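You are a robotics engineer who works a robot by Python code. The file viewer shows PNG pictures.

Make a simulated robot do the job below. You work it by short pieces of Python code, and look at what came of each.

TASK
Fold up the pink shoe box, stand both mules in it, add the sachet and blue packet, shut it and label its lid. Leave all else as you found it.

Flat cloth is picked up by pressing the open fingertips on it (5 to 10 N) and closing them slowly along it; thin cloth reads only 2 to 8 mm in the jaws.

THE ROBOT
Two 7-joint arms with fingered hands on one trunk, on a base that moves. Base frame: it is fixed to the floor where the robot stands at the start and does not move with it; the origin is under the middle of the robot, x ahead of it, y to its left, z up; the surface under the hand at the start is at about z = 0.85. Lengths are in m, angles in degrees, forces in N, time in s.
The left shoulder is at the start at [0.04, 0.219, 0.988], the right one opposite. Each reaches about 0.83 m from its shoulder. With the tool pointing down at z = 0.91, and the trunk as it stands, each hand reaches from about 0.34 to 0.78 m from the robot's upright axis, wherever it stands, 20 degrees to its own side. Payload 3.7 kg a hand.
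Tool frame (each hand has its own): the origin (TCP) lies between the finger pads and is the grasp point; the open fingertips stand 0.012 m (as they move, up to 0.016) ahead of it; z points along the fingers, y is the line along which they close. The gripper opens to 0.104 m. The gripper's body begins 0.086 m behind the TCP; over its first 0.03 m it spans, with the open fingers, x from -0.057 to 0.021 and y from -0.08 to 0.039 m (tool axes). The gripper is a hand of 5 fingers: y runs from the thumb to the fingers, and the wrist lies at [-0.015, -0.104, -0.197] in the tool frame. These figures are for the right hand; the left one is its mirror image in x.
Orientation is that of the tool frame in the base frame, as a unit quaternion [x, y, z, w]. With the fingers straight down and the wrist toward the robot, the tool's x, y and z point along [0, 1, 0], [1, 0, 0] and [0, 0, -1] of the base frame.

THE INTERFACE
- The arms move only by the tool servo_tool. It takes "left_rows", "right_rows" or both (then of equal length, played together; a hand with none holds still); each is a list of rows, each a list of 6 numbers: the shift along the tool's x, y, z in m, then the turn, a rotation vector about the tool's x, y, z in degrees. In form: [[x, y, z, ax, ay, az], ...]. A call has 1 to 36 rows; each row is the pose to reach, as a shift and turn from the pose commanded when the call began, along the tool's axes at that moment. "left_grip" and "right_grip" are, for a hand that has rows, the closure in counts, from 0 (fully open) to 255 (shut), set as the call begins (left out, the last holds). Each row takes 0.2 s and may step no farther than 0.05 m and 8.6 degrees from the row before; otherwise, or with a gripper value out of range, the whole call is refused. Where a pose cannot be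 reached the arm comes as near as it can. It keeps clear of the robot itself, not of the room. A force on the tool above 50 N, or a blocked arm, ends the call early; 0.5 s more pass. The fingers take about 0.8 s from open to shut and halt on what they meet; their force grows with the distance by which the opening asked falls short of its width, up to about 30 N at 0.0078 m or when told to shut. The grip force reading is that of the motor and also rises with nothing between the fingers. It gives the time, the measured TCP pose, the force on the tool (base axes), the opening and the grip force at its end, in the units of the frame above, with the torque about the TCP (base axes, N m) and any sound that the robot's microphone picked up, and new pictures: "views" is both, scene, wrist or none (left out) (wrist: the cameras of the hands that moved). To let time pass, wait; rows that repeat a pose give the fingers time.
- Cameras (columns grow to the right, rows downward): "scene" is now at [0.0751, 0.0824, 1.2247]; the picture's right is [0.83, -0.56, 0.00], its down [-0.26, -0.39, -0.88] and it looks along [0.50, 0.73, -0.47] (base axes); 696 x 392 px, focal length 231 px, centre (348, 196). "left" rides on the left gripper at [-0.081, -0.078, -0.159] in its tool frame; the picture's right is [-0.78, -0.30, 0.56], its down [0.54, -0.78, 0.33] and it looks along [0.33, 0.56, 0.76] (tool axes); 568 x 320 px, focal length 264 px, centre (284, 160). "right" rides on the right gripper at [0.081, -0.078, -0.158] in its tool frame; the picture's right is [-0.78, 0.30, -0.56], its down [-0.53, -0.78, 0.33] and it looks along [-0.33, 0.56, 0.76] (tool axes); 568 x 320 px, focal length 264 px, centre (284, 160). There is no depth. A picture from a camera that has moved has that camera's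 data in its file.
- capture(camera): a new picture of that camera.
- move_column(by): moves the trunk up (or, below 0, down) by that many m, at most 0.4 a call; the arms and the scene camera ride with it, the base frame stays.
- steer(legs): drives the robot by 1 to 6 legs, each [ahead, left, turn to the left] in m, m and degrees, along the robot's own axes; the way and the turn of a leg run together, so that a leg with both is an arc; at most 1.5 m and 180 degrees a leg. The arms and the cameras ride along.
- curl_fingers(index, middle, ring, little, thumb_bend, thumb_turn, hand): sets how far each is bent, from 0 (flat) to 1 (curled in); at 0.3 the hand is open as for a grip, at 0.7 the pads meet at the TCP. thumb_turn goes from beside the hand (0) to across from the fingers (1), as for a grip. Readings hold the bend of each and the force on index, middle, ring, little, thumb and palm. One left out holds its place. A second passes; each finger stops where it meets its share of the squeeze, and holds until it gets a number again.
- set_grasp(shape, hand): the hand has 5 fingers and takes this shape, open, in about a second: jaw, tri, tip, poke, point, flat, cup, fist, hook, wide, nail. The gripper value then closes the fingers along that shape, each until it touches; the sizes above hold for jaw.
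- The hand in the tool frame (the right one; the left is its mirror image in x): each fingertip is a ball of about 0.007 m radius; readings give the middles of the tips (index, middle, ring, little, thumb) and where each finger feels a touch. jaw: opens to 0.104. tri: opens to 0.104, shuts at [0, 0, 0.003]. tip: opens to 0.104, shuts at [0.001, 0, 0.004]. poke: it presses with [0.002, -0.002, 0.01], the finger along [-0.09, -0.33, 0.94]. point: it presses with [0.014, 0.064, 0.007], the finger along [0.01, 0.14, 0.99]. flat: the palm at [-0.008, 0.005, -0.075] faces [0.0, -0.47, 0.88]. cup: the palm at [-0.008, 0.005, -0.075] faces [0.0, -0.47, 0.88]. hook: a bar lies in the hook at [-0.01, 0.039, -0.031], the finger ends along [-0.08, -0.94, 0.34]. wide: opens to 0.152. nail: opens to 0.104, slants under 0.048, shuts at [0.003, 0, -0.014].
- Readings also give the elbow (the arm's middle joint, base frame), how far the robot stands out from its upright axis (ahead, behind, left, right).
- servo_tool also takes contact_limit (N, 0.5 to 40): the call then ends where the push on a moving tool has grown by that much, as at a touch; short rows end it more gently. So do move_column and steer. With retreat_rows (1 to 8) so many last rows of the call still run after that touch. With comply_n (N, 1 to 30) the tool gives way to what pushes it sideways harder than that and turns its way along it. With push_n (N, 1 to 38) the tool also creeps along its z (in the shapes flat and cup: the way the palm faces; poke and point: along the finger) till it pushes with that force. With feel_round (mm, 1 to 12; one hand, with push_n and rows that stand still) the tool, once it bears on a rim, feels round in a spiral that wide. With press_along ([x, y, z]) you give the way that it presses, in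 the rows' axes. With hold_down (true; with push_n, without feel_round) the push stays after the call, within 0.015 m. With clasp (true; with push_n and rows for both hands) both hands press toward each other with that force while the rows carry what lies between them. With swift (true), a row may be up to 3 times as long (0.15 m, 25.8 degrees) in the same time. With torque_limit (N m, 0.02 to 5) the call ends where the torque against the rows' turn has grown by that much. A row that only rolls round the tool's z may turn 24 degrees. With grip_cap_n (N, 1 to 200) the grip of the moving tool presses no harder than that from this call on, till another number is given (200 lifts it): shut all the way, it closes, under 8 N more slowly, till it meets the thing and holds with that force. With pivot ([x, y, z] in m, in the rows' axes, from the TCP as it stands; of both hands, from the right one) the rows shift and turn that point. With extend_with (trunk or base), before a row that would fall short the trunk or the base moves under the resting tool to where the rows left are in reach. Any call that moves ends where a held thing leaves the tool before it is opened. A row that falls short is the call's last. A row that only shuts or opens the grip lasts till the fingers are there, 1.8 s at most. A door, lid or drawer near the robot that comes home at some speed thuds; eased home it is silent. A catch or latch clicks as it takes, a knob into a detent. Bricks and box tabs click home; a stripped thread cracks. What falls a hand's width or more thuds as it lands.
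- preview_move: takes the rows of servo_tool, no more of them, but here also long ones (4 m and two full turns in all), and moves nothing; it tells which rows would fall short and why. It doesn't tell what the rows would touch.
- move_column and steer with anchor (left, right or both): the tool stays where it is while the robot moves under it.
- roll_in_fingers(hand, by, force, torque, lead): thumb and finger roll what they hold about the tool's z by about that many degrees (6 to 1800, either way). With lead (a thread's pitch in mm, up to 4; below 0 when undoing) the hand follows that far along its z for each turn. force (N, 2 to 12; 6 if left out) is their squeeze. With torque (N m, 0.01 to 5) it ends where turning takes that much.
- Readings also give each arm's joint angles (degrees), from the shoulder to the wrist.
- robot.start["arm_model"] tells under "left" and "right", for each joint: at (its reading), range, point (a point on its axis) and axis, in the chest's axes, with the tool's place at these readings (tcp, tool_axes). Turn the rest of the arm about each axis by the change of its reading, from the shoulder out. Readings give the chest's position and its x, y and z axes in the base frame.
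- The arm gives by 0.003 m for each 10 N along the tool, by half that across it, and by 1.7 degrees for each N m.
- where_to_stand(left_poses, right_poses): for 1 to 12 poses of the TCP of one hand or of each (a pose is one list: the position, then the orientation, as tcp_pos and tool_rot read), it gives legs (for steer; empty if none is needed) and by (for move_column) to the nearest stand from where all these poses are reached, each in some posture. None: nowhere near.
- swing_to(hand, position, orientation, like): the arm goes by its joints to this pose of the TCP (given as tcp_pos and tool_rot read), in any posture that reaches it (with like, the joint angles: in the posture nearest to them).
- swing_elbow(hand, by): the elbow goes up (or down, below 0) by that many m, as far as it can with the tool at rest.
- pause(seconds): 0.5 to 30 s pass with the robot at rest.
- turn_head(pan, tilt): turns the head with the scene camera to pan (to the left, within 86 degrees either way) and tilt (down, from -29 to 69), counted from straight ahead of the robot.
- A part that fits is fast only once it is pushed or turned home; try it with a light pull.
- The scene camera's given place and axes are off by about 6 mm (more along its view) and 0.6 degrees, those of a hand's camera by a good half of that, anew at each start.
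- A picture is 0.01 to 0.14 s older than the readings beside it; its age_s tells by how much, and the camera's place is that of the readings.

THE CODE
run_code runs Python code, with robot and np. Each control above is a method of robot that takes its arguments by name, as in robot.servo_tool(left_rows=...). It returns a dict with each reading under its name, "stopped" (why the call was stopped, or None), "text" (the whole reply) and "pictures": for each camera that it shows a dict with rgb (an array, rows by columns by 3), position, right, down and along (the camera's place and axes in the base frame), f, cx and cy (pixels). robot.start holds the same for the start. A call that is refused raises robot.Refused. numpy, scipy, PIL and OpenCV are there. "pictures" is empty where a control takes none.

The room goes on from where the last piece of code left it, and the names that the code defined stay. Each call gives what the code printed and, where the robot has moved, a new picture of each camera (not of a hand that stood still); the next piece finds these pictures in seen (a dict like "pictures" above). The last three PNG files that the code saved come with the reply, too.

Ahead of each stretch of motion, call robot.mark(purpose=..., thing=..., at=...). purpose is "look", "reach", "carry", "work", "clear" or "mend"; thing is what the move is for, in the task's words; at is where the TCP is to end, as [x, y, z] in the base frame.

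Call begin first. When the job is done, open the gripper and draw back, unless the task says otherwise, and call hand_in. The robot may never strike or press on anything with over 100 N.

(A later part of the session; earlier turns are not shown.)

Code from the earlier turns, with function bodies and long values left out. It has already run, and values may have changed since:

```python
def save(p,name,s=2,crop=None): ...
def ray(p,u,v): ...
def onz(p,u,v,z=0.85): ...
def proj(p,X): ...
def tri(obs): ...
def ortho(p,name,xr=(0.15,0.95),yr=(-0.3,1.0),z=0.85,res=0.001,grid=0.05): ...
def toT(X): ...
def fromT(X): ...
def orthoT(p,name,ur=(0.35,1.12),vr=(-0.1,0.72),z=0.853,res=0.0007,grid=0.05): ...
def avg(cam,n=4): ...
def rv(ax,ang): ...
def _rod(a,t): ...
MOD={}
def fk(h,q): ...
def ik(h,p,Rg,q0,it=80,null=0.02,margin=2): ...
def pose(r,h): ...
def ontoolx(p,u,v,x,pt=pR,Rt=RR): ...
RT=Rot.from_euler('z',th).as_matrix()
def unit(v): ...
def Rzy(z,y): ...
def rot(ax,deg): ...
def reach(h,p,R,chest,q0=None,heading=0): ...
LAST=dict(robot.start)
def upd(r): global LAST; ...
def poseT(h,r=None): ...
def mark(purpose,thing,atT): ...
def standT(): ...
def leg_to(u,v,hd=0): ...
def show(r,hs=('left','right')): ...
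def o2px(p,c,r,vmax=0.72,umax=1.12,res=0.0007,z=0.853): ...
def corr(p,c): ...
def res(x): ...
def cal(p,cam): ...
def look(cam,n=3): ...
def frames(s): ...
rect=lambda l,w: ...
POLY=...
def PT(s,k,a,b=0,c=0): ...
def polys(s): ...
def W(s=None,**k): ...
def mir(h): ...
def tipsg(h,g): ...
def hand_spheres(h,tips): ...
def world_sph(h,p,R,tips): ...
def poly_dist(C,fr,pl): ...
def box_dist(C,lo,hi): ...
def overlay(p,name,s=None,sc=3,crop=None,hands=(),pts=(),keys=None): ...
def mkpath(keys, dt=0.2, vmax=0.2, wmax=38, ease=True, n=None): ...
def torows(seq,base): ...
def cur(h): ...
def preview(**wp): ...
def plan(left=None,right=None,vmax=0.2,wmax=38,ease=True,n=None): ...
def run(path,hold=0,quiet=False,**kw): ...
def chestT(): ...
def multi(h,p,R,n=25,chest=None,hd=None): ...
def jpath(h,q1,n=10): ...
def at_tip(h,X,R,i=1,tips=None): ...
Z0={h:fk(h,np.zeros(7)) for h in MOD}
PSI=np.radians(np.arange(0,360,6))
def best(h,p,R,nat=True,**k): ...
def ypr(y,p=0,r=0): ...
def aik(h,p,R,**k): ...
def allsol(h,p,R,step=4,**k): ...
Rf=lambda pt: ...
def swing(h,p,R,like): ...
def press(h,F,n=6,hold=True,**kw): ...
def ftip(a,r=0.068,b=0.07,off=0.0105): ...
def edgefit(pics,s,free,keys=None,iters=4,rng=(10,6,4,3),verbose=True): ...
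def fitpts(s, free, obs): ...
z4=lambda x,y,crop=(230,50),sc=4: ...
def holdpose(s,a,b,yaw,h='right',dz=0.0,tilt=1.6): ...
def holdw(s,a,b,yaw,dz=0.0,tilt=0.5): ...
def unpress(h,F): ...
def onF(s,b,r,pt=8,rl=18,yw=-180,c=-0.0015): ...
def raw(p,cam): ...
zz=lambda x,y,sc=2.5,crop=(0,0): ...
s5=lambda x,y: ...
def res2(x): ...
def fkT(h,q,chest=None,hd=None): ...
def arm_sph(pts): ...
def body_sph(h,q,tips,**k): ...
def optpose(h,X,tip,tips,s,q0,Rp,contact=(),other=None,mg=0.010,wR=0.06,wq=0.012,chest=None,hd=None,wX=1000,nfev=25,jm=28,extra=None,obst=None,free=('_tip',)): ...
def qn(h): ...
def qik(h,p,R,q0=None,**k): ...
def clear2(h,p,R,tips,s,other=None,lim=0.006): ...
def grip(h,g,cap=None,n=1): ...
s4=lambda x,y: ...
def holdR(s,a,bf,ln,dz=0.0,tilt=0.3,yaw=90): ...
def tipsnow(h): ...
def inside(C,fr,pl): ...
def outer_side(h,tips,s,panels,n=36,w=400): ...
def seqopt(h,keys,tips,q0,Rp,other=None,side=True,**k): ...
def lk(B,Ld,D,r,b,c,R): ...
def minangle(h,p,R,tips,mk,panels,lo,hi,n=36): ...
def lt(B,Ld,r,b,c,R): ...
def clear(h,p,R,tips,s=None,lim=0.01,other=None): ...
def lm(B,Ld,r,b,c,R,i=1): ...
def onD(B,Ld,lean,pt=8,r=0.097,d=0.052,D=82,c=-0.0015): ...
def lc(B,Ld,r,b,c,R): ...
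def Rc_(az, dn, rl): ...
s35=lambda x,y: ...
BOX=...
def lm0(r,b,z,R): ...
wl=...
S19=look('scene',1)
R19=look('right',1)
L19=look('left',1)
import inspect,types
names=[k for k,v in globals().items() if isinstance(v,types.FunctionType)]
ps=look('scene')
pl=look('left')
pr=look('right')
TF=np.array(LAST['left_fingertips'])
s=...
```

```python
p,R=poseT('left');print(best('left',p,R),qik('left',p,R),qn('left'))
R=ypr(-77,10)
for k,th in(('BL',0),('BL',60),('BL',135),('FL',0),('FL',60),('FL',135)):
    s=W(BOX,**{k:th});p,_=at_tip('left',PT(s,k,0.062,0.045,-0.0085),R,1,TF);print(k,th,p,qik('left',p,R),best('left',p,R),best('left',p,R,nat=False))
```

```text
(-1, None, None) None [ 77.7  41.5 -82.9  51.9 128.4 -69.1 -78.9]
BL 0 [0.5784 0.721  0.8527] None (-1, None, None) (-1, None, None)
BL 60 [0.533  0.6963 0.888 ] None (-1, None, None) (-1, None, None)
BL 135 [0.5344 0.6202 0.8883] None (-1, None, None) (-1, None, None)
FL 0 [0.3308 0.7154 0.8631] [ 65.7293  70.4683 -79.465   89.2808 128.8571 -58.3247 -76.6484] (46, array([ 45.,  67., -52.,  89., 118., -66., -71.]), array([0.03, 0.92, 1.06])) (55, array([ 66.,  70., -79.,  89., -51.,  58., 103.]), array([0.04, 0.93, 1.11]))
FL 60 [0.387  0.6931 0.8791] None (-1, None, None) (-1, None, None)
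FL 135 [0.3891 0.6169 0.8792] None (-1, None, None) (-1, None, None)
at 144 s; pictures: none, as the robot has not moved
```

```python
x,R,pts=fkT('left',qn('left'));print(x,poseT('left')[0]);print(pts);print(np.linalg.norm(pts[5]-pts[1]),np.linalg.norm(pts[3]-pts[1]),np.linalg.norm(pts[5]-pts[3]))
print(Z0['left']);print(chestT());print(PSI[:5],len(PSI))
x,R,pts=fkT('right',qn('right'));print(x,poseT('right')[0]);print(best('right',*poseT('right')))
```

```text
[ 0.7449 -0.1609  0.8878] [-0.2333 -0.9175  0.8868]
[[ 0.1945 -0.2584  1.1528]
 [ 0.1947 -0.1899  1.153 ]
 [ 0.2645 -0.127   1.138 ]
 [ 0.4408  0.0047  1.1026]
 [ 0.5357  0.0076  1.0897]
 [ 0.7303 -0.0281  1.0671]
 [ 0.7389 -0.0665  1.0287]]
0.5660901557681484 0.3178058070138689 0.29347424855915016
(array([ 0.0046,  0.2037, -0.8292]), array([[-0.    ,  0.7989, -0.6015],
       [ 1.    ,  0.0014,  0.0018],
       [ 0.0023, -0.6014, -0.7989]]), array([[ 0.0395,  0.1484,  0.0009],
       [ 0.0395,  0.2169,  0.0011],
       [ 0.0396,  0.2171, -0.0941],
       [ 0.0597,  0.2176, -0.3161],
       [ 0.0397,  0.2178, -0.4098],
       [ 0.0398,  0.2183, -0.6089],
       [ 0.0398,  0.2184, -0.6638]]), array([[ 0.    , -1.    , -0.0023],
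       [ 1.    ,  0.    ,  0.0005],
       [-0.0005, -0.0024,  1.    ],
       [ 0.    , -1.    , -0.0023],
       [-0.0004, -0.0023,  1.    ],
       [ 0.0001, -1.    , -0.0023],
       [-0.0004, -0.0023,  1.    ]]))
(array([ 0.1544, -0.4066,  1.1519]), -0.1999999999999993)
[0.     0.1047 0.2094 0.3142 0.4189] 60
[ 0.544  -0.5947  0.8434] [-0.2759 -0.4407  0.8433]
(13, array([ -53.,   21., -130.,   78.,  -83.,  -82.,   43.]), array([-0.06, -0.73,  0.98]))
at 144 s; pictures: none, as the robot has not moved
```

```python
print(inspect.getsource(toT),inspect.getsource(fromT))
print(RT,np.degrees(np.arctan2(RT[1,0],RT[0,0])))
_RT=RT.copy()
def toT(P): return np.asarray(P,float)@_RT
def fromT(P): return np.asarray(P,float)@_RT.T
print(poseT('left')[0],chestT())
# globals used by helpers
used=set()
for n in names:
    f=globals()[n]
    if not isinstance(f,types.FunctionType):continue
    def cn(c):
        s=set(c.co_names)
        for k in c.co_consts:
            if isinstance(k,types.CodeType):s|=cn(k)
        return s
    g=[x for x in cn(f.__code__) if x in globals() and not callable(globals()[x]) and not isinstance(globals()[x],types.ModuleType)]
    if g:print(n,g,end='; ')
```

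```text
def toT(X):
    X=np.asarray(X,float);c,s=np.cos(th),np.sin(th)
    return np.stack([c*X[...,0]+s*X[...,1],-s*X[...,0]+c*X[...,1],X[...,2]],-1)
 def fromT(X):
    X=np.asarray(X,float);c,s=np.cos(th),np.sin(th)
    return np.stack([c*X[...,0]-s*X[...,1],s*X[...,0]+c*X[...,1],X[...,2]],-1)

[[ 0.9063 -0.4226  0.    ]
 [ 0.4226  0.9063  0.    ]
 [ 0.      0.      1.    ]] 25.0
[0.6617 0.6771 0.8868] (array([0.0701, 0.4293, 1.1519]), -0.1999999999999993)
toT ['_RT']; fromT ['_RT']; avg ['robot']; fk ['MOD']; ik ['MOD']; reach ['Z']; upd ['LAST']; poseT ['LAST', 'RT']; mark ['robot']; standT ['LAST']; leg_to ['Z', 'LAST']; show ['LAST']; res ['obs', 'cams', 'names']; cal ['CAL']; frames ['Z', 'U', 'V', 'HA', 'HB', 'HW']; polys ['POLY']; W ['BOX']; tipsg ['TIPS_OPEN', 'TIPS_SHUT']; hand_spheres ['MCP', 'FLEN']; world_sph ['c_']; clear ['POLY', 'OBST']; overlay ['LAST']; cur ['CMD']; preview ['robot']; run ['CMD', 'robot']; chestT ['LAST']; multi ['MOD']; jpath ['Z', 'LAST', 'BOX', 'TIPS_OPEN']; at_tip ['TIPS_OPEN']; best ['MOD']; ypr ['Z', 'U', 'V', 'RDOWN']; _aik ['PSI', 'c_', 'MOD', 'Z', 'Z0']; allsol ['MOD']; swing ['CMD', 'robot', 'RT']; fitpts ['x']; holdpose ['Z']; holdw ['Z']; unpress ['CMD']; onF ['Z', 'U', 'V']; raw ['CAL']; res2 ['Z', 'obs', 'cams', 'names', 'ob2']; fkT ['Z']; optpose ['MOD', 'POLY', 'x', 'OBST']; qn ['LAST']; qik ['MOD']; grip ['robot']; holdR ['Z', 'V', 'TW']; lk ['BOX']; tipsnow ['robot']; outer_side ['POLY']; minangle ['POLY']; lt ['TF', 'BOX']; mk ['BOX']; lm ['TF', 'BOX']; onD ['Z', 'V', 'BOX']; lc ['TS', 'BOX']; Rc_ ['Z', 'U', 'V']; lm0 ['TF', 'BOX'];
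at 144 s; pictures: none, as the robot has not moved
```

```python
OR=body_sph('right',qn('right'),LAST['right_fingertips'])
for yaw in(-105,-90,-77,-65,-50):
  for pt in(0,10,25):
    R=ypr(yaw,pt);o=[]
    for k,an in(('BL',0),('BL',60),('BL',135),('FL',0),('FL',60),('FL',135)):
        s=W(BOX,**{k:an});p,_=at_tip('left',PT(s,k,0.062,0.045,-0.0085),R,1,TF);o.append(best('left',p,R)[0])
    print(yaw,pt,o)
p,R=poseT('left');print(TF@R.T+p)
print([PT(BOX,'BL',*x) for x in POLY['BL']])
print([PT(BOX,'FL',*x) for x in POLY['FL']])
print([PT(BOX,'DL',*x) for x in POLY['DL']])
```

```text
-105 0 [26, 31, 36, 29, 38, 33]
-105 10 [-1, 27, 33, 36, 36, 39]
-105 25 [-1, 18, 26, 32, 31, 37]
-90 0 [39, 41, 46, 20, 28, 22]
-90 10 [34, 38, 45, 27, 33, 26]
-90 25 [26, 32, 40, 37, 39, 34]
-77 0 [46, 50, 45, 12, 18, 12]
-77 10 [44, 49, 46, 18, 22, 15]
-77 25 [41, 44, 51, 28, 31, 22]
-65 0 [54, 39, 34, 4, 10, 4]
-65 10 [55, 40, 34, 9, 13, 6]
-65 25 [52, 46, 38, 19, 21, 12]
-50 0 [40, 26, 23, -1, -1, -1]
-50 10 [40, 26, 21, -1, 1, -1]
-50 25 [45, 30, 24, 9, 9, 1]
[[0.6749 0.5929 0.9149]
 [0.6935 0.5848 0.9151]
 [0.7108 0.5971 0.9196]
 [0.7264 0.6217 0.9325]
 [0.5435 0.7089 0.9665]]
[array([0.5807, 0.5671, 0.8549]), array([0.5786, 0.6601, 0.8549]), array([0.6187, 0.661 , 0.9072]), array([0.6266, 0.6382, 0.9168]), array([0.6312, 0.5683, 0.9207])]
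[array([0.3851, 0.5627, 0.8554]), array([0.3752, 0.6552, 0.8531]), array([0.357 , 0.6547, 0.9166]), array([0.3561, 0.6318, 0.9287]), array([0.3622, 0.5622, 0.9352])]
[array([0.6339, 0.5608, 0.9238]), array([0.6251, 0.5722, 0.9351]), array([0.6217, 0.5863, 0.9574]), array([0.626 , 0.5992, 0.9864]), array([0.6374, 0.6123, 1.0237]), array([0.6848, 0.6134, 1.0792]), array([0.7507, 0.5635, 1.0607])]
at 144 s; pictures: none, as the robot has not moved
```

```python
def ear(h,k,an,d,hh,R,i=1,tips=None,s=None,c=-0.0085):
    return at_tip(h,PT(W(s or BOX,**{k:an}),k,d,hh,c),R,i,TF if tips is None else tips)
def pushscan(h,path,tips,k,s0=None,other=None,lo=-10,hi=170,lim=0.005,step=1):
    s0=s0 or BOX;q=qn(h);mx=lo
    for i,(p,R) in enumerate(path[h]):
        if i%step:continue
        a=minangle(h,p,R,tips,lambda a:W(s0,**{k:a}),[k],lo,hi);mx=max(mx,a)
        s=W(s0,**{k:max(a,0.55*mx)});q2=qik(h,p,R,q);q=q if q2 is None else q2
        print(i,(p+R@tips[1]).round(3),a,clear2(h,p,R,tips,s,other,lim),None if q2 is None else q2.round(0))
wp=[ear('left','BL',0,0.055,0.056,ypr(-84,10),0,c=-0.012),
    ear('left','BL',30,0.06,0.052,ypr(-84,10),0),
    ear('left','BL',60,0.064,0.05,ypr(-78,9),0),
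    ear('left','BL',95,0.064,0.046,ypr(-70,8),1),
    ear('left','BL',120,0.068,0.046,ypr(-64,6),1),
    ear('left','BL',136,0.069,0.046,ypr(-60,5),1)]
pa=plan(left=wp,vmax=0.1)
pushscan('left',pa,TF,'BL',other=OR)
print();pushscan('left',pa,TF,'BL',s0=W(BOX,B=60),other=OR)
```

```text
0 [0.685 0.594 0.909] -10 {} [ 75.  43. -79.  51. 128. -71. -81.]
1 [0.668 0.605 0.896] -7.0 {'idx>BL': 3} [ 73.  44. -79.  52. 129. -72. -85.]
2 [0.65  0.612 0.891] 5.0 {'idx>BL': 0} [ 72.  46. -79.  54. 129. -73. -87.]
3 [0.633 0.613 0.891] 15.0 {'idx>BL': 1} [ 71.  49. -78.  58. 129. -73. -86.]
4 [0.616 0.614 0.903] 25.0 {'idx>BL': 0, 'idx_tip>BL': 2} [ 71.  53. -77.  66. 128. -72. -83.]
5 [0.603 0.612 0.912] 37.0 {'idx>BL': 2, 'idx_tip>BL': 1} [ 69.  57. -75.  73. 126. -70. -78.]
6 [0.593 0.604 0.92 ] 52.0 {'idx_tip>BL': 1, 'mid_tip>BL': 2} [ 67.  60. -72.  81. 123. -66. -71.]
7 [0.582 0.595 0.924] 66.0 {'idx_tip>BL': 2, 'mid_tip>BL': 1} [ 64.  63. -68.  89. 119. -63. -64.]
8 [0.569 0.586 0.926] 79.0 {'idx_tip>BL': 5, 'mid_tip>BL': 1} [ 59.  66. -64.  96. 114. -60. -57.]
9 [0.558 0.576 0.928] 90.0 {'mid_tip>BL': 1} [ 55.  67. -59. 103. 109. -57. -49.]
10 [0.555 0.563 0.928] 101.0 {'mid_tip>BL': 1} [ 52.  67. -56. 108. 103. -56. -40.]
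11 [0.556 0.546 0.928] 115.0 {'mid_tip>BL': 0} [ 51.  66. -55. 112.  96. -55. -30.]
12 [0.561 0.53  0.925] 129.0 {'mid_tip>BL': 0} [ 52.  63. -56. 115.  88. -55. -19.]
13 [0.565 0.523 0.922] 136.0 {'mid_tip>BL': 1} [ 52.  62. -56. 115.  84. -56. -15.]

0 [0.685 0.594 0.909] -10 {} [ 75.  43. -79.  51. 128. -71. -81.]
1 [0.668 0.605 0.896] -10 {} [ 73.  44. -79.  52. 129. -72. -85.]
2 [0.65  0.612 0.891] -1.0 {'idx>BL': 1} [ 72.  46. -79.  54. 129. -73. -87.]
3 [0.633 0.613 0.891] 9.0 {'idx>BL': 0} [ 71.  49. -78.  58. 129. -73. -86.]
4 [0.616 0.614 0.903] 20.0 {'idx>BL': 0, 'idx_tip>BL': 3} [ 71.  53. -77.  66. 128. -72. -83.]
5 [0.603 0.612 0.912] 31.0 {'idx>BL': 0, 'idx_tip>BL': 0} [ 69.  57. -75.  73. 126. -70. -78.]
6 [0.593 0.604 0.92 ] 47.0 {'idx_tip>BL': 0, 'mid_tip>BL': 4} [ 67.  60. -72.  81. 123. -66. -71.]
7 [0.582 0.595 0.924] 62.0 {'idx_tip>BL': 1, 'mid_tip>BL': 1} [ 64.  63. -68.  89. 119. -63. -64.]
8 [0.569 0.586 0.926] 77.0 {'idx_tip>BL': 4, 'mid_tip>BL': 0} [ 59.  66. -64.  96. 114. -60. -57.]
9 [0.558 0.576 0.928] 90.0 {'mid_tip>BL': 1} [ 55.  67. -59. 103. 109. -57. -49.]
10 [0.555 0.563 0.928] 102.0 {'mid_tip>BL': 0} [ 52.  67. -56. 108. 103. -56. -40.]
11 [0.556 0.546 0.928] 118.0 {'mid_tip>BL': 1} [ 51.  66. -55. 112.  96. -55. -30.]
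12 [0.561 0.53  0.925] 133.0 {'mid_tip>BL': 1} [ 52.  63. -56. 115.  88. -55. -19.]
13 [0.565 0.523 0.922] 140.0 {'mid_tip>BL': 0, 'ring_tip>BL': 4} [ 52.  62. -56. 115.  84. -56. -15.]
at 144 s; pictures: none, as the robot has not moved
```

```python
mark('work','back-left ear of the shoe box',wp[-1][0])
r=run(pa)
ps=look('scene');pl=look('left');pr=look('right')
overlay(ps,'s.png',W(BOX,BL=134),sc=3.5,crop=(170,70,520,320))
overlay(pr,'r.png',W(BOX,BL=134),sc=2.2)
```

```text
[left off target by 0.0046 m, 1.4 deg]
t 148.1 stopped None []
  left p [0.5056 0.6037 0.8957] z [ 0.05 -0.05 -1.  ] y [ 0.49 -0.87  0.07] F [0.4 0.2 0.7] open 0.1665 ff [0.1, 0.5, 0.0, 0.0, 0.0, 0.0] q [80.1, 64.8, -91.5, 115.2, 90.0, -42.0, -13.8]
  >> ['left_touch: [-, [0.0135, 0.1115, -0.0155], -, -, -]', 'right_touch: [[0.0067, 0.0815, -0.009], [-0.0068, 0.0873, -0.007], -, -, [0.0002, -0.0832, -0.0104]]', "left joints allow a turn about the tool's z of: [170.0, -160.0]"]
at 148 s; pictures: scene, left, s.png, r.png
```

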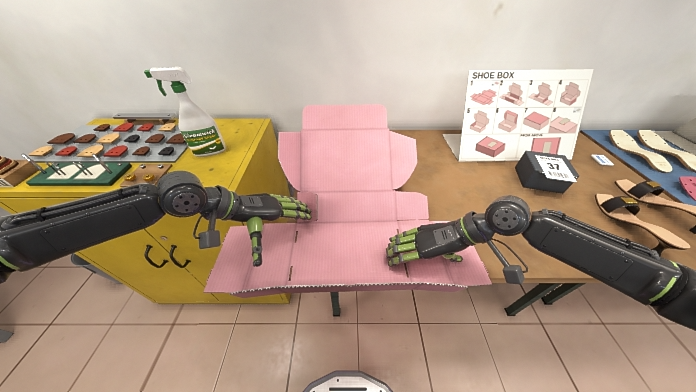

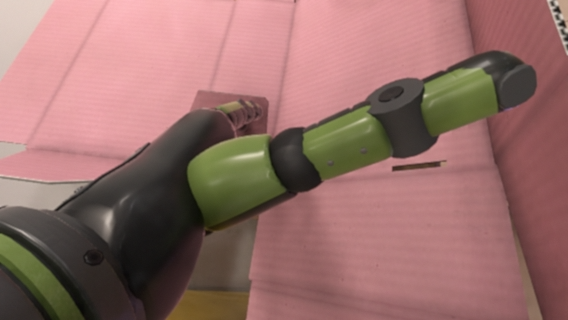

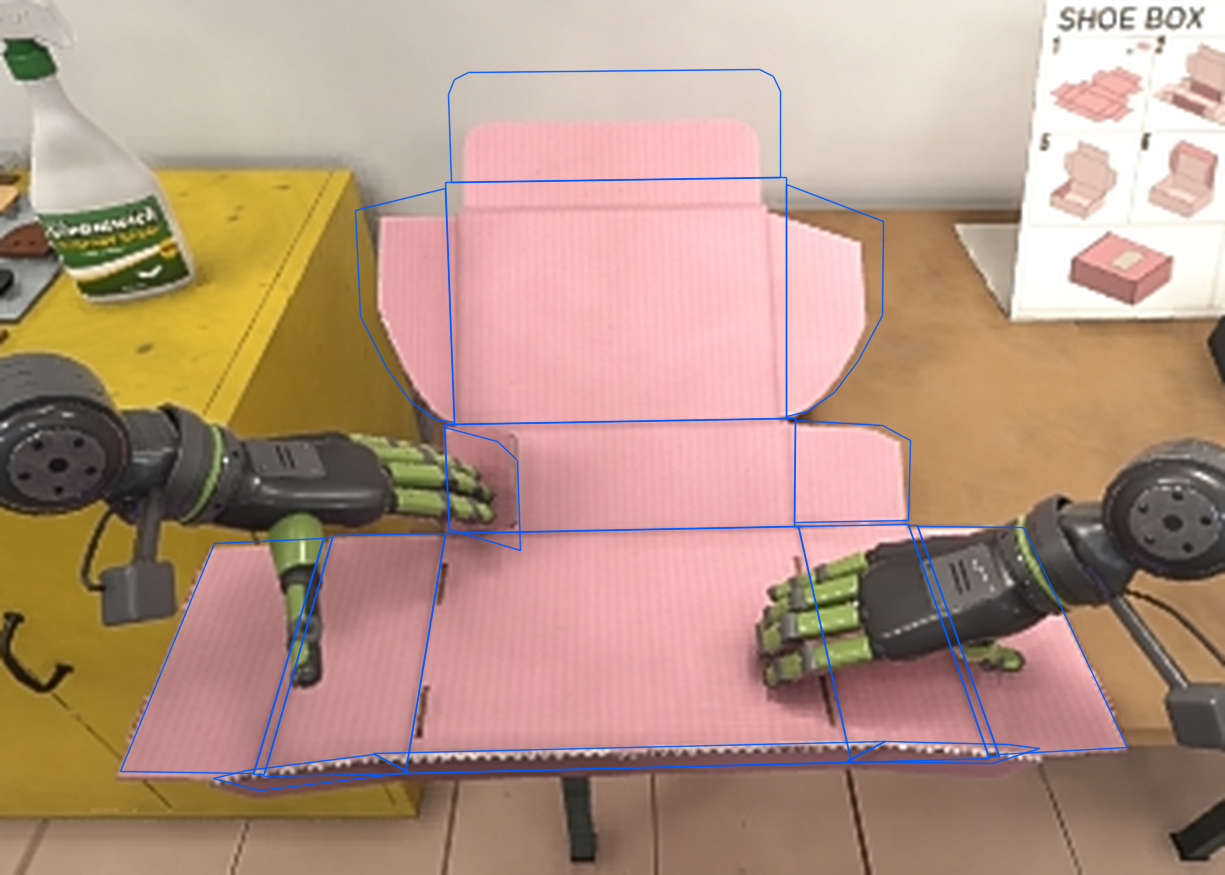

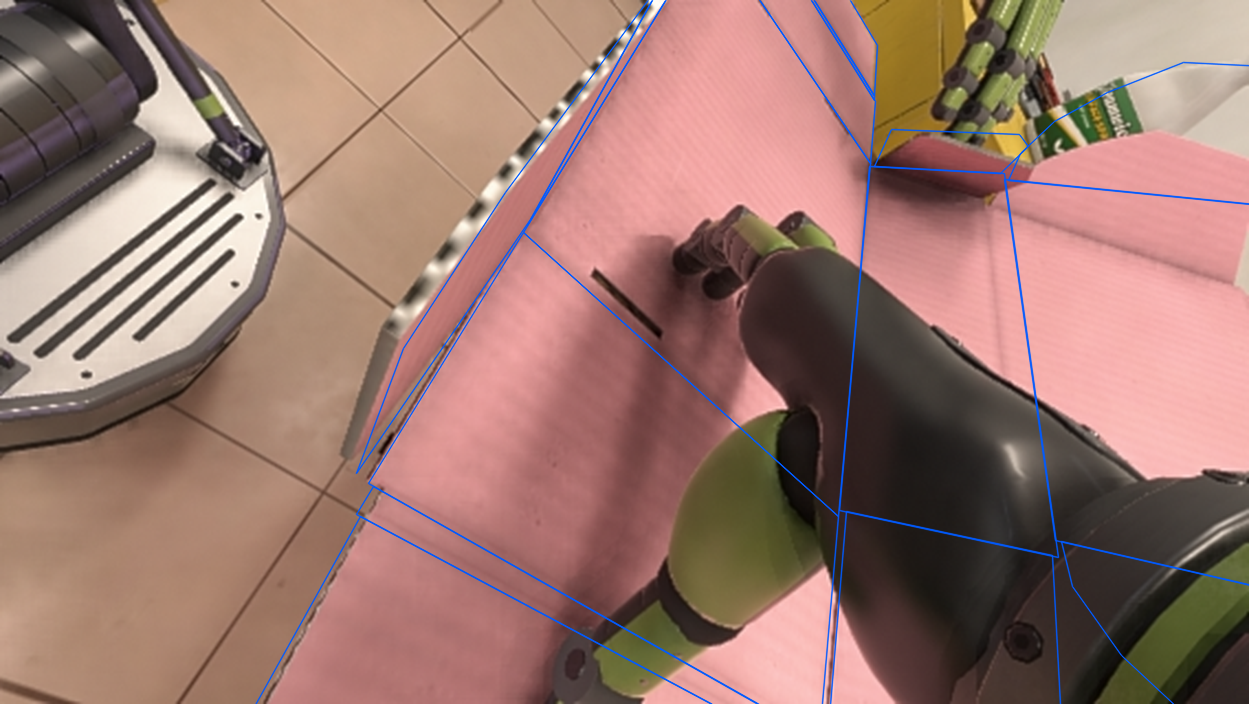

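```python
cr=(170,70)
obs=[(ps,zz(610,121,3.5,cr),'Tuck',(0.081,0.1,0.081,-0.1)),(ps,zz(610,207,3.5,cr),'Tuck',(0,0.1,0,-0.1)),(ps,zz(519,528,3.5,cr),'BL',(0.093,0.003)),(pr,zz(917,135,2.2),'BL',(0.093,0.003)),(pr,zz(1033,168,2.2),'BL',(0.07,0.081))]
s1=fitpts(W(BOX,BL=125,B=40),['B','Lid','BL'],obs)
print(cur('left')[0],wp[-1][0])
def mt(h,X,R,i=1,tips=None): return at_tip(h,X,R,i,TF if tips is None else tips)
sB=W(BOX,BL=70)
wp2=[mt('left',(0.548,0.585,0.938),ypr(-72,7)),
     mt('left',(0.50,0.622,0.965),ypr(-82,10)),
     mt('left',(0.38,0.622,0.972),ypr(-95,15)),
     mt('left',(0.315,0.615,0.955),ypr(-100,18)),
     mt('left',(0.305,0.61,0.905),ypr(-100,18)),
     ear('left','FL',10,0.045,0.055,ypr(-100,18),3),
     ear('left','FL',40,0.05,0.052,ypr(-100,18),3),
     ear('left','FL',70,0.06,0.046,ypr(-102,17),2),
     ear('left','FL',100,0.068,0.044,ypr(-106,15),1),
     ear('left','FL',122,0.068,0.044,ypr(-110,13),1),
     ear('left','FL',138,0.068,0.044,ypr(-113,12),1)]
pa=plan(left=wp2,vmax=[0.15,0.22,0.25,0.2,0.15,0.1,0.1,0.1,0.1,0.1,0.1])
pushscan('left',pa,TF,'FL',s0=sB,other=OR,lo=-6)
```

```text
{'B': 41.0518, 'Lid': -6.8907, 'BL': 133.5017} res [ 0.  -0.   0.1  1.  -0.9 -1.3  0.1  1.5]
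[0.5056 0.6037 0.8957] [0.5054 0.6025 0.9001]
0 [0.561 0.535 0.918] -6 {'ring>BL': -7, 'lit>BL': -7, 'lit_tip>BL': -4} [ 85.  67. -97. 113.  99. -40. -24.]
1 [0.556 0.558 0.926] -6 {'mid>BL': -4, 'ring>BL': -8, 'ring_tip>BL': -2, 'lit_tip>BL': 4} [  89.   69. -102.  109.  112.  -42.  -41.]
2 [0.549 0.581 0.936] -6 {'idx_tip>BL': 1, 'mid>BL': -6, 'mid_tip>BL': -5, 'ring_tip>BL': -3} [  95.   71. -108.  105.  124.  -46.  -55.]
3 [0.527 0.61  0.955] -6 {} [ 90.  75. -99. 101. 130. -57. -67.]
4 [0.487 0.622 0.966] -6 {} [  96.   79. -106.  102.  136.  -62.  -77.]
5 [0.43  0.621 0.969] -6 {} [ 105.   84. -117.  108.  139.  -65.  -83.]
6 [0.376 0.622 0.972] -6 {} [-10.  82.   4. 113. 132. -75. -81.]
7 [0.332 0.618 0.964] -6 {} [-23.  71.  21. 118. 125. -84. -78.]
8 [0.312 0.614 0.946] -6 {} [-28.  69.  22. 119. 124. -83. -82.]
9 [0.306 0.612 0.916] -3.0 {'lit_tip>FL': 1} [-29.  67.  17. 118. 121. -81. -86.]
10 [0.307 0.605 0.901] -1.0 {'lit>FL': 1, 'lit_tip>FL': 2} [-26.  67.  13. 118. 119. -79. -87.]
11 [0.318 0.588 0.894] 10.0 {'lit>FL': 1, 'lit_tip>FL': 4} [-18.  66.   4. 118. 117. -77. -84.]
12 [0.333 0.583 0.894] 22.0 {'lit>FL': 0, 'lit_tip>FL': 0} [-11.  66.  -3. 116. 117. -77. -83.]
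13 [0.351 0.583 0.898] 41.0 {'lit>FL': 5, 'lit_tip>FL': 0} [ -3.  66.  -9. 113. 118. -78. -83.]
14 [0.368 0.584 0.901] 53.0 {'ring_tip>FL': 2, 'lit_tip>FL': 1} [  3.  61. -10. 109. 115. -83. -80.]
15 [0.385 0.586 0.904] 62.0 {'ring_tip>FL': 0, 'lit_tip>FL': 3} [ 10.  61. -15. 106. 115. -85. -80.]
16 [0.401 0.587 0.908] 69.0 {'mid_tip>FL': 4, 'ring_tip>FL': 0} [ 17.  61. -20. 103. 116. -86. -81.]
17 [0.416 0.584 0.91 ] 77.0 {'mid_tip>FL': 2, 'ring_tip>FL': 1} [ 24.  59. -26.  99. 115. -87. -81.]
18 [0.432 0.574 0.912] 89.0 {'mid_tip>FL': 1, 'ring_tip>FL': 4} [ 31.  57. -31.  96. 114. -88. -80.]
19 [0.44  0.561 0.914] 100.0 {'mid_tip>FL': 1} [ 35.  54. -34.  95. 113. -89. -79.]
20 [0.436 0.544 0.913] 114.0 {'mid_tip>FL': 0} [ 38.  52. -36.  95. 111. -90. -77.]
21 [0.43  0.526 0.911] 130.0 {'mid_tip>FL': 0} [ 39.  49. -38.  96. 109. -92. -76.]
22 [0.425 0.519 0.909] 138.0 {'idx_tip>FL': 5, 'mid_tip>FL': 0} [ 40.  48. -38.  97. 108. -92. -75.]
at 148 s; pictures: none, as the robot has not moved
```

```python
wp2=[mt('left',(0.548,0.585,0.938),ypr(-72,7)),
     mt('left',(0.50,0.622,0.965),ypr(-82,10)),
     mt('left',(0.38,0.624,0.975),ypr(-95,15)),
     mt('left',(0.308,0.618,0.958),ypr(-100,18)),
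     mt('left',(0.296,0.612,0.908),ypr(-100,18)),
     ear('left','FL',12,0.056,0.052,ypr(-100,18),3),
     ear('left','FL',40,0.06,0.05,ypr(-100,18),3),
     ear('left','FL',70,0.064,0.046,ypr(-101,17),2),
     ear('left','FL',100,0.068,0.044,ypr(-104,15),1),
     ear('left','FL',122,0.068,0.044,ypr(-107,13),1),
     ear('left','FL',139,0.068,0.044,ypr(-110,12),1)]
pa=plan(left=wp2,vmax=[0.15,0.22,0.25,0.18,0.13,0.1,0.1,0.1,0.1,0.1,0.1])
pv=preview(left=pa['left'])
if 'short' not in pv['text'] or 'no row' in pv['text'].lower():
    mark('work','front-left ear of the shoe box',wp2[-1][0])
    r=run(pa)
    ps=look('scene');pl=look('left');pr=look('right')
    overlay(ps,'s.png',W(BOX,BL=72,FL=134),sc=3.5,crop=(170,70,520,320))
    overlay(pr,'r.png',W(BOX,BL=72,FL=134),sc=2.2)
```

```text
every row is in reach
left fingertips at the last pose, as now bent (base frame): [[0.147, 0.659, 0.909], [0.17, 0.654, 0.904], [0.184, 0.659, 0.913], [0.202, 0.681, 0.924], [0.032, 0.793, 0.954]]
t 153.8 stopped None []
  left p [0.4444 0.6108 0.875 ] z [-0.08 -0.19 -0.98] y [-0.33 -0.92  0.2 ] F [-0.1 -0.4  0.1] open 0.1667 ff [0.1, 0.6, 0.0, 0.0, 0.0, 0.1] q [77.3, 60.1, -92.7, 100.1, 131.2, -66.3, -85.1]
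  >> ['left_touch: [-, [0.0049, 0.1082, -0.0129], -, -, -]', 'right_touch: [[0.0075, 0.0825, -0.0087], [-0.0064, 0.0874, -0.0078], -, -, [-0.0005, -0.0847, -0.0109]]', "left joints allow a turn about the tool's z of: [130.0, -60.0]"]
at 155 s; pictures: scene, left, s.png, r.png
```

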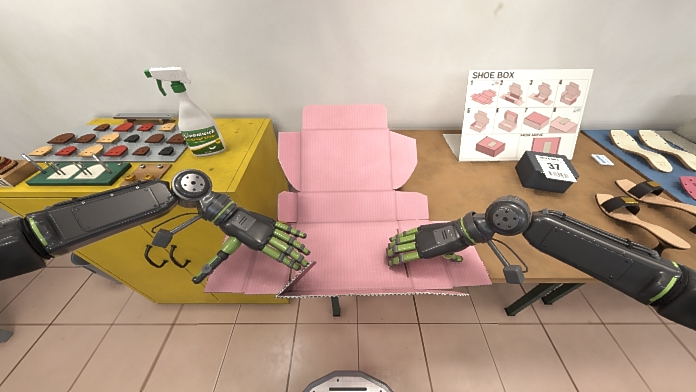

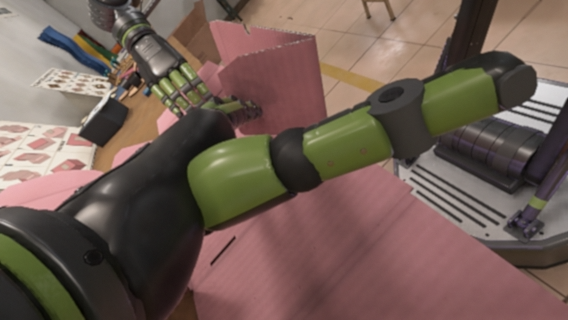

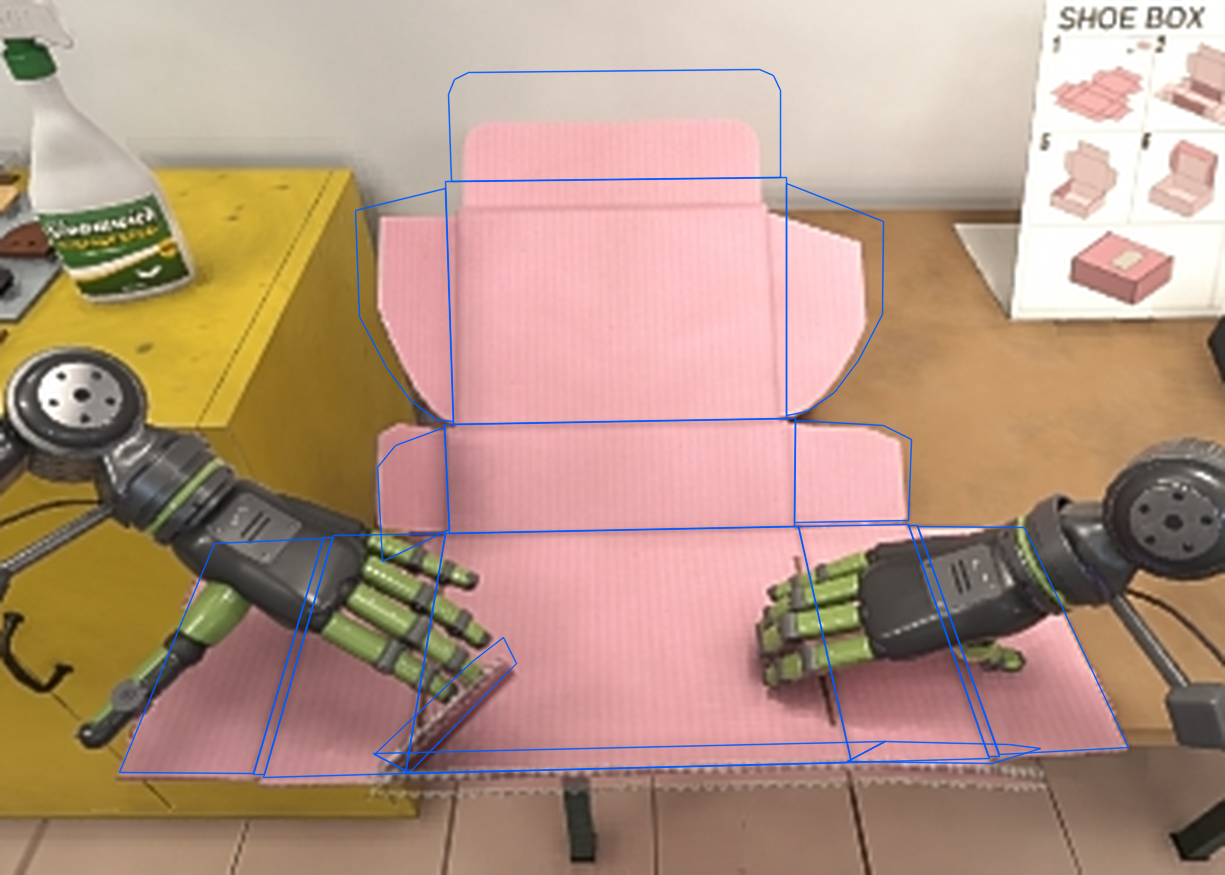

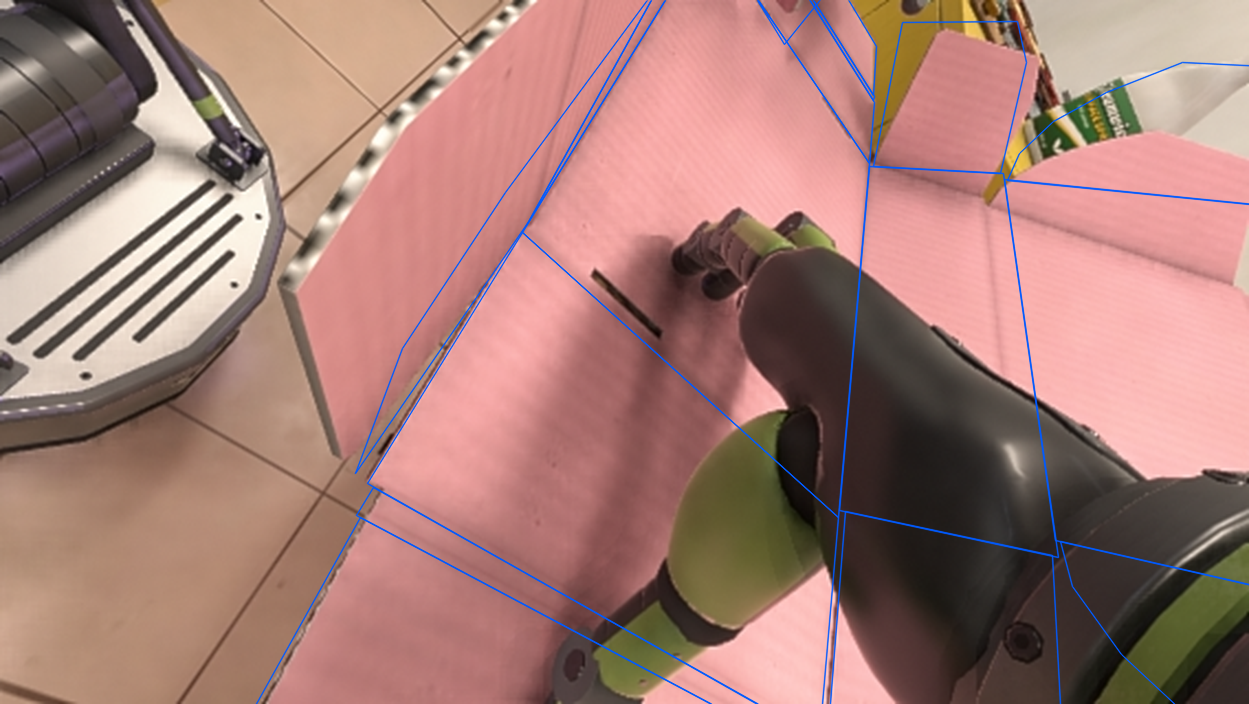

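```python
obs=[(ps,zz(610,121,3.5,cr),'Tuck',(0.081,0.1,0.081,-0.1)),(ps,zz(610,207,3.5,cr),'Tuck',(0,0.1,0,-0.1)),(ps,zz(378,528,3.5,cr),'BL',(0.093,0.003)),(pr,zz(941,31,2.2),'BL',(0.093,0.003)),(pr,zz(1037,57,2.2),'BL',(0.093,0.069))]
s1=fitpts(W(BOX,BL=65,B=40),['B','Lid','BL'],obs)
overlay(pr,'r.png',W(s1,F=62,FL=132),sc=2.2)
overlay(pl,'l.png',W(s1,F=62,FL=132),sc=2.2)
overlay(ps,'s.png',W(s1,F=62,FL=132),sc=4.5,crop=(200,170,500,320))
```

```text
{'B': 36.349, 'Lid': -0.8394, 'BL': 69.22} res [ 0.1 -0.2 -0.4 -0.7 -0.7 -1.3  1.1  0.2]
at 155 s; pictures: r.png, l.png, s.png
```

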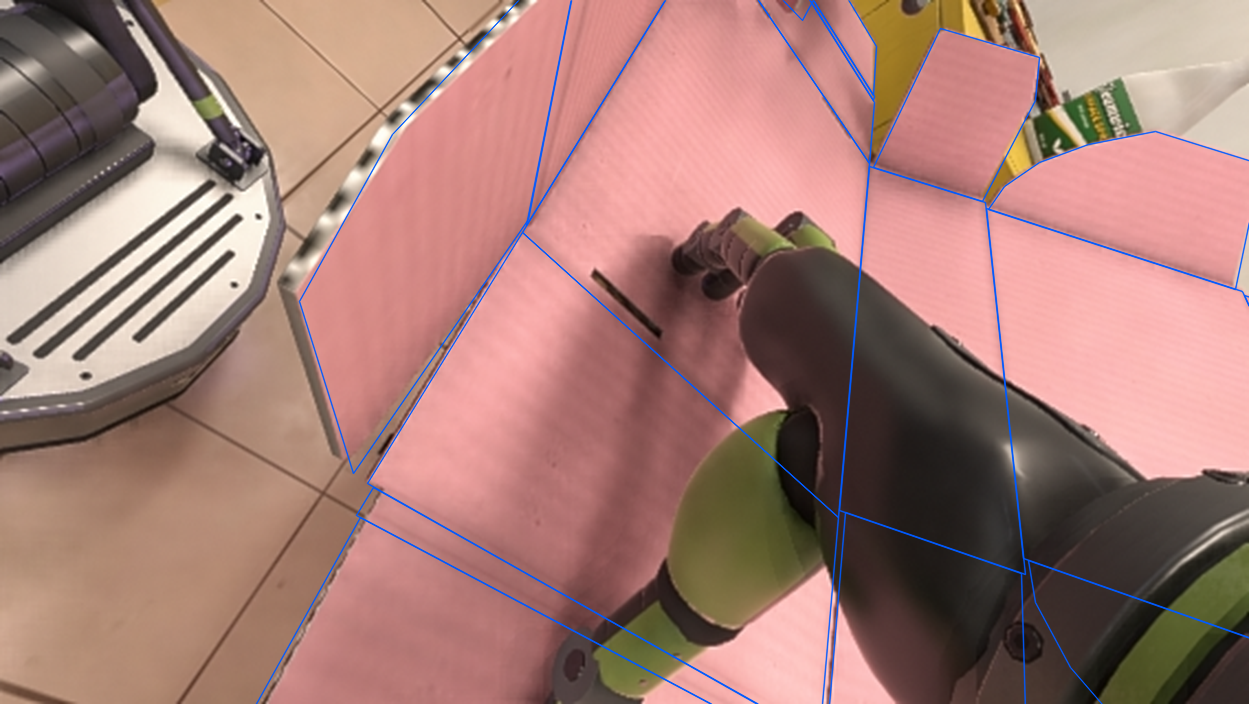

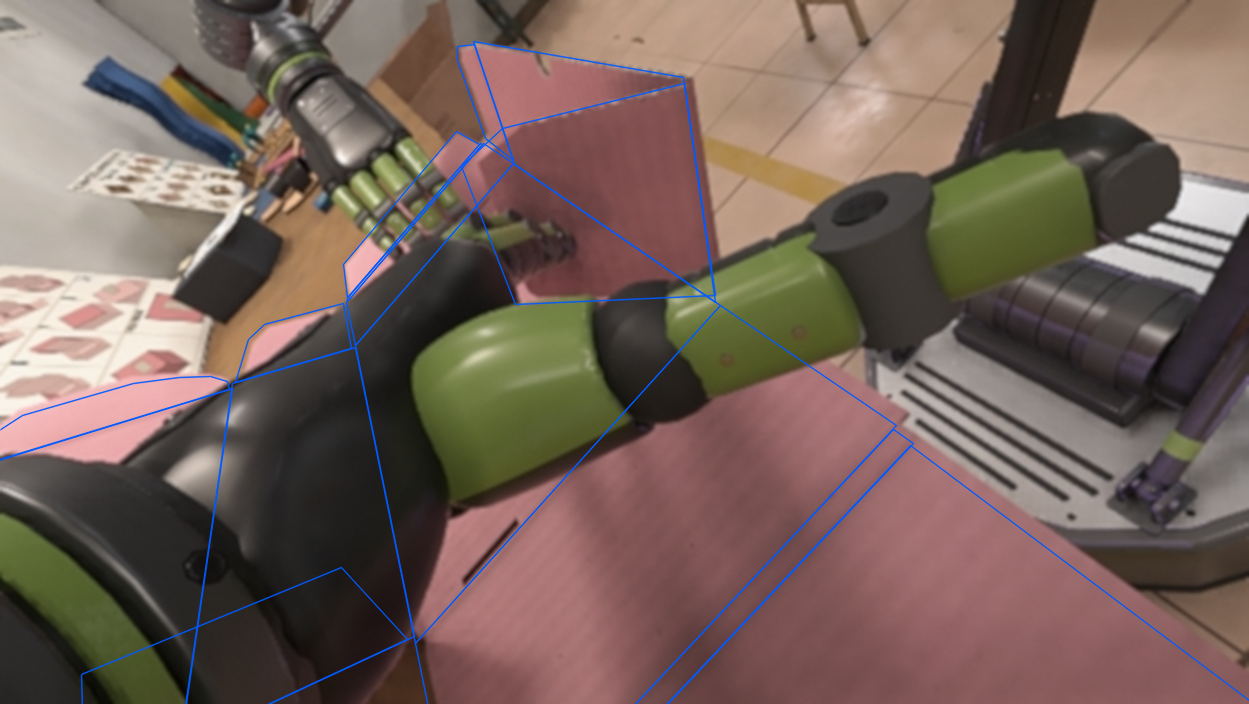

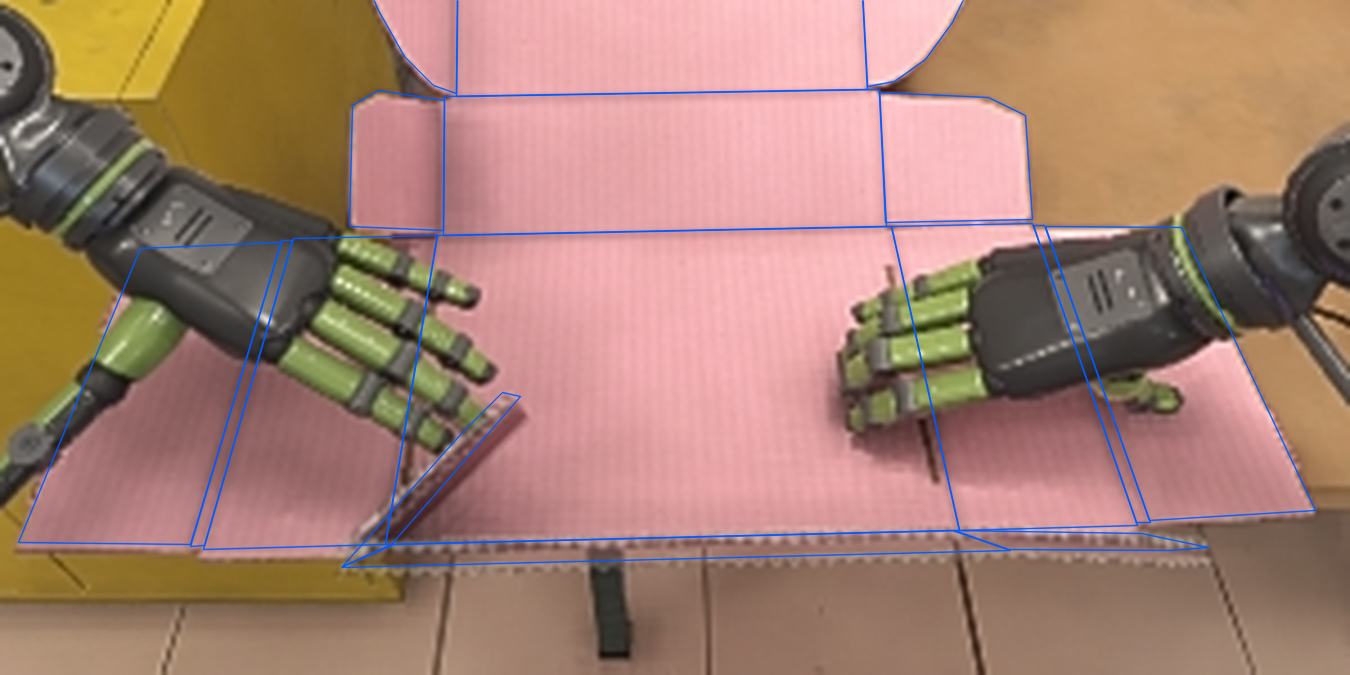

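```python
BOX.update(B=36.3,Lid=-0.8,BL=69,F=62,FL=133)
s=W(BOX,F=65,FL=69)
print([PT(s,'FL',*x).round(3) for x in POLY['FL']])
print([PT(W(s,F=88),'FL',*x).round(3) for x in POLY['FL']])
R=ypr(-97,28);p,_=mt('left',(0.41,0.555,0.975),R)
S_,N_=world_sph('left',p,R,TF)
for i in range(0,45,2):print(N_[i],S_[i].round(3))
wp=[mt('left',(0.425,0.555,0.915),ypr(-105,15)),mt('left',(0.412,0.60,0.935),ypr(-101,19)),mt('left',(0.408,0.60,0.968),ypr(-98,25)),mt('left',(0.41,0.565,0.975),ypr(-97,28))]
pa=plan(left=wp,vmax=0.12)
pushscan('left',pa,TF,'FL',s0=W(BOX,F=63),other=OR,lo=60,lim=0.01)
```

```text
[array([0.385, 0.563, 0.855]), array([0.463, 0.598, 0.892]), array([0.435, 0.597, 0.952]), array([0.41 , 0.588, 0.954]), array([0.35 , 0.562, 0.93 ])]
[array([0.386, 0.563, 0.855]), array([0.472, 0.598, 0.859]), array([0.469, 0.598, 0.924]), array([0.448, 0.589, 0.936]), array([0.383, 0.563, 0.938])]
idx [0.401 0.657 0.995 0.012]
idx [0.399 0.635 0.989 0.011]
idx [0.398 0.613 0.983 0.01 ]
idx [0.396 0.59  0.977 0.009]
idx_tip [0.395 0.568 0.971 0.007]
mid [0.419 0.642 0.993 0.011]
mid [0.417 0.617 0.988 0.01 ]
mid [0.414 0.592 0.983 0.009]
mid_tip [0.411 0.567 0.978 0.008]
ring [0.439 0.655 0.997 0.012]
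ring [0.437 0.632 0.992 0.011]
ring [0.435 0.608 0.987 0.01 ]
ring [0.433 0.585 0.982 0.009]
ring_tip [0.43  0.562 0.976 0.007]
lit [0.456 0.648 1.003 0.011]
lit [0.455 0.628 1.003 0.01 ]
lit [0.454 0.609 0.998 0.009]
lit_tip [0.454 0.591 0.988 0.008]
thumb [0.413 0.697 0.981 0.019]
thumb [0.387 0.706 0.979 0.013]
thumb [0.362 0.714 0.978 0.009]
thumb [0.336 0.722 0.976 0.008]
thumb_tip [0.311 0.73  0.974 0.007]
0 [0.425 0.53  0.911] 126.0 {'idx_tip>FL': 7, 'mid_tip>FL': 0} [ 80.  63. -98. 100. 135. -65. -89.]
1 [0.425 0.551 0.914] 109.0 {'mid_tip>FL': 0, 'ring_tip>FL': 10} [  82.   66. -101.  100.  139.  -64.  -93.]
2 [0.421 0.575 0.92 ] 88.0 {'mid_tip>FL': 1, 'ring_tip>FL': 4} [  84.   70. -105.   99.  142.  -65.  -97.]
3 [0.415 0.596 0.929] 71.0 {'mid_tip>FL': 3, 'ring_tip>FL': 1} [  89.   74. -111.   99.  146.  -67. -100.]
4 [0.409 0.601 0.95 ] 68.0 {'mid_tip>FL': 4, 'ring_tip>FL': 2} [  95.   77. -116.  101.  151.  -67. -102.]
5 [0.408 0.597 0.97 ] 60 {'mid_tip>FL': 10} [  98.   79. -120.  103.  155.  -66. -103.]
6 [0.409 0.578 0.974] 60 {} [  93.   78. -114.  105.  156.  -63. -102.]
7 [0.41  0.565 0.975] 60 {} [  89.   77. -111.  106.  156.  -61. -101.]
at 155 s; pictures: none, as the robot has not moved
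```

```python
wp=[mt('left',(0.425,0.555,0.915),ypr(-102,14)),mt('left',(0.412,0.603,0.935),ypr(-95,18)),mt('left',(0.411,0.60,0.968),ypr(-90,23)),mt('left',(0.415,0.565,0.974),ypr(-88,26))]
pa=plan(left=wp,vmax=0.13)
mark('work','front wall of the shoe box',wp[-1][0])
r=run(pa)
ps=look('scene');pl=look('left');pr=look('right')
s=W(BOX,F=66,FL=69)
overlay(pr,'r.png',s,sc=2.2)
overlay(pl,'l.png',s,sc=2.2)
overlay(ps,'s.png',s,sc=4.5,crop=(200,170,500,320))
```

```text
t 157.1 stopped None []
  left p [0.3996 0.6485 0.9191] z [ 0.01 -0.43 -0.9 ] y [ 0.03 -0.9   0.43] F [-0.   0.2  0.8] open 0.1668 ff [0.0, 0.1, 0.1, 0.0, 0.0, 0.1] q [69.0, 83.9, -87.5, 114.7, 147.3, -52.8, -89.1]
  >> ['right_touch: [[0.0071, 0.082, -0.0099], [-0.0072, 0.0869, -0.007], -, -, [-0.0003, -0.0855, -0.011]]', "left joints allow a turn about the tool's z of: [140.0, -40.0]"]
at 157 s; pictures: scene, left, r.png, l.png, s.png
```

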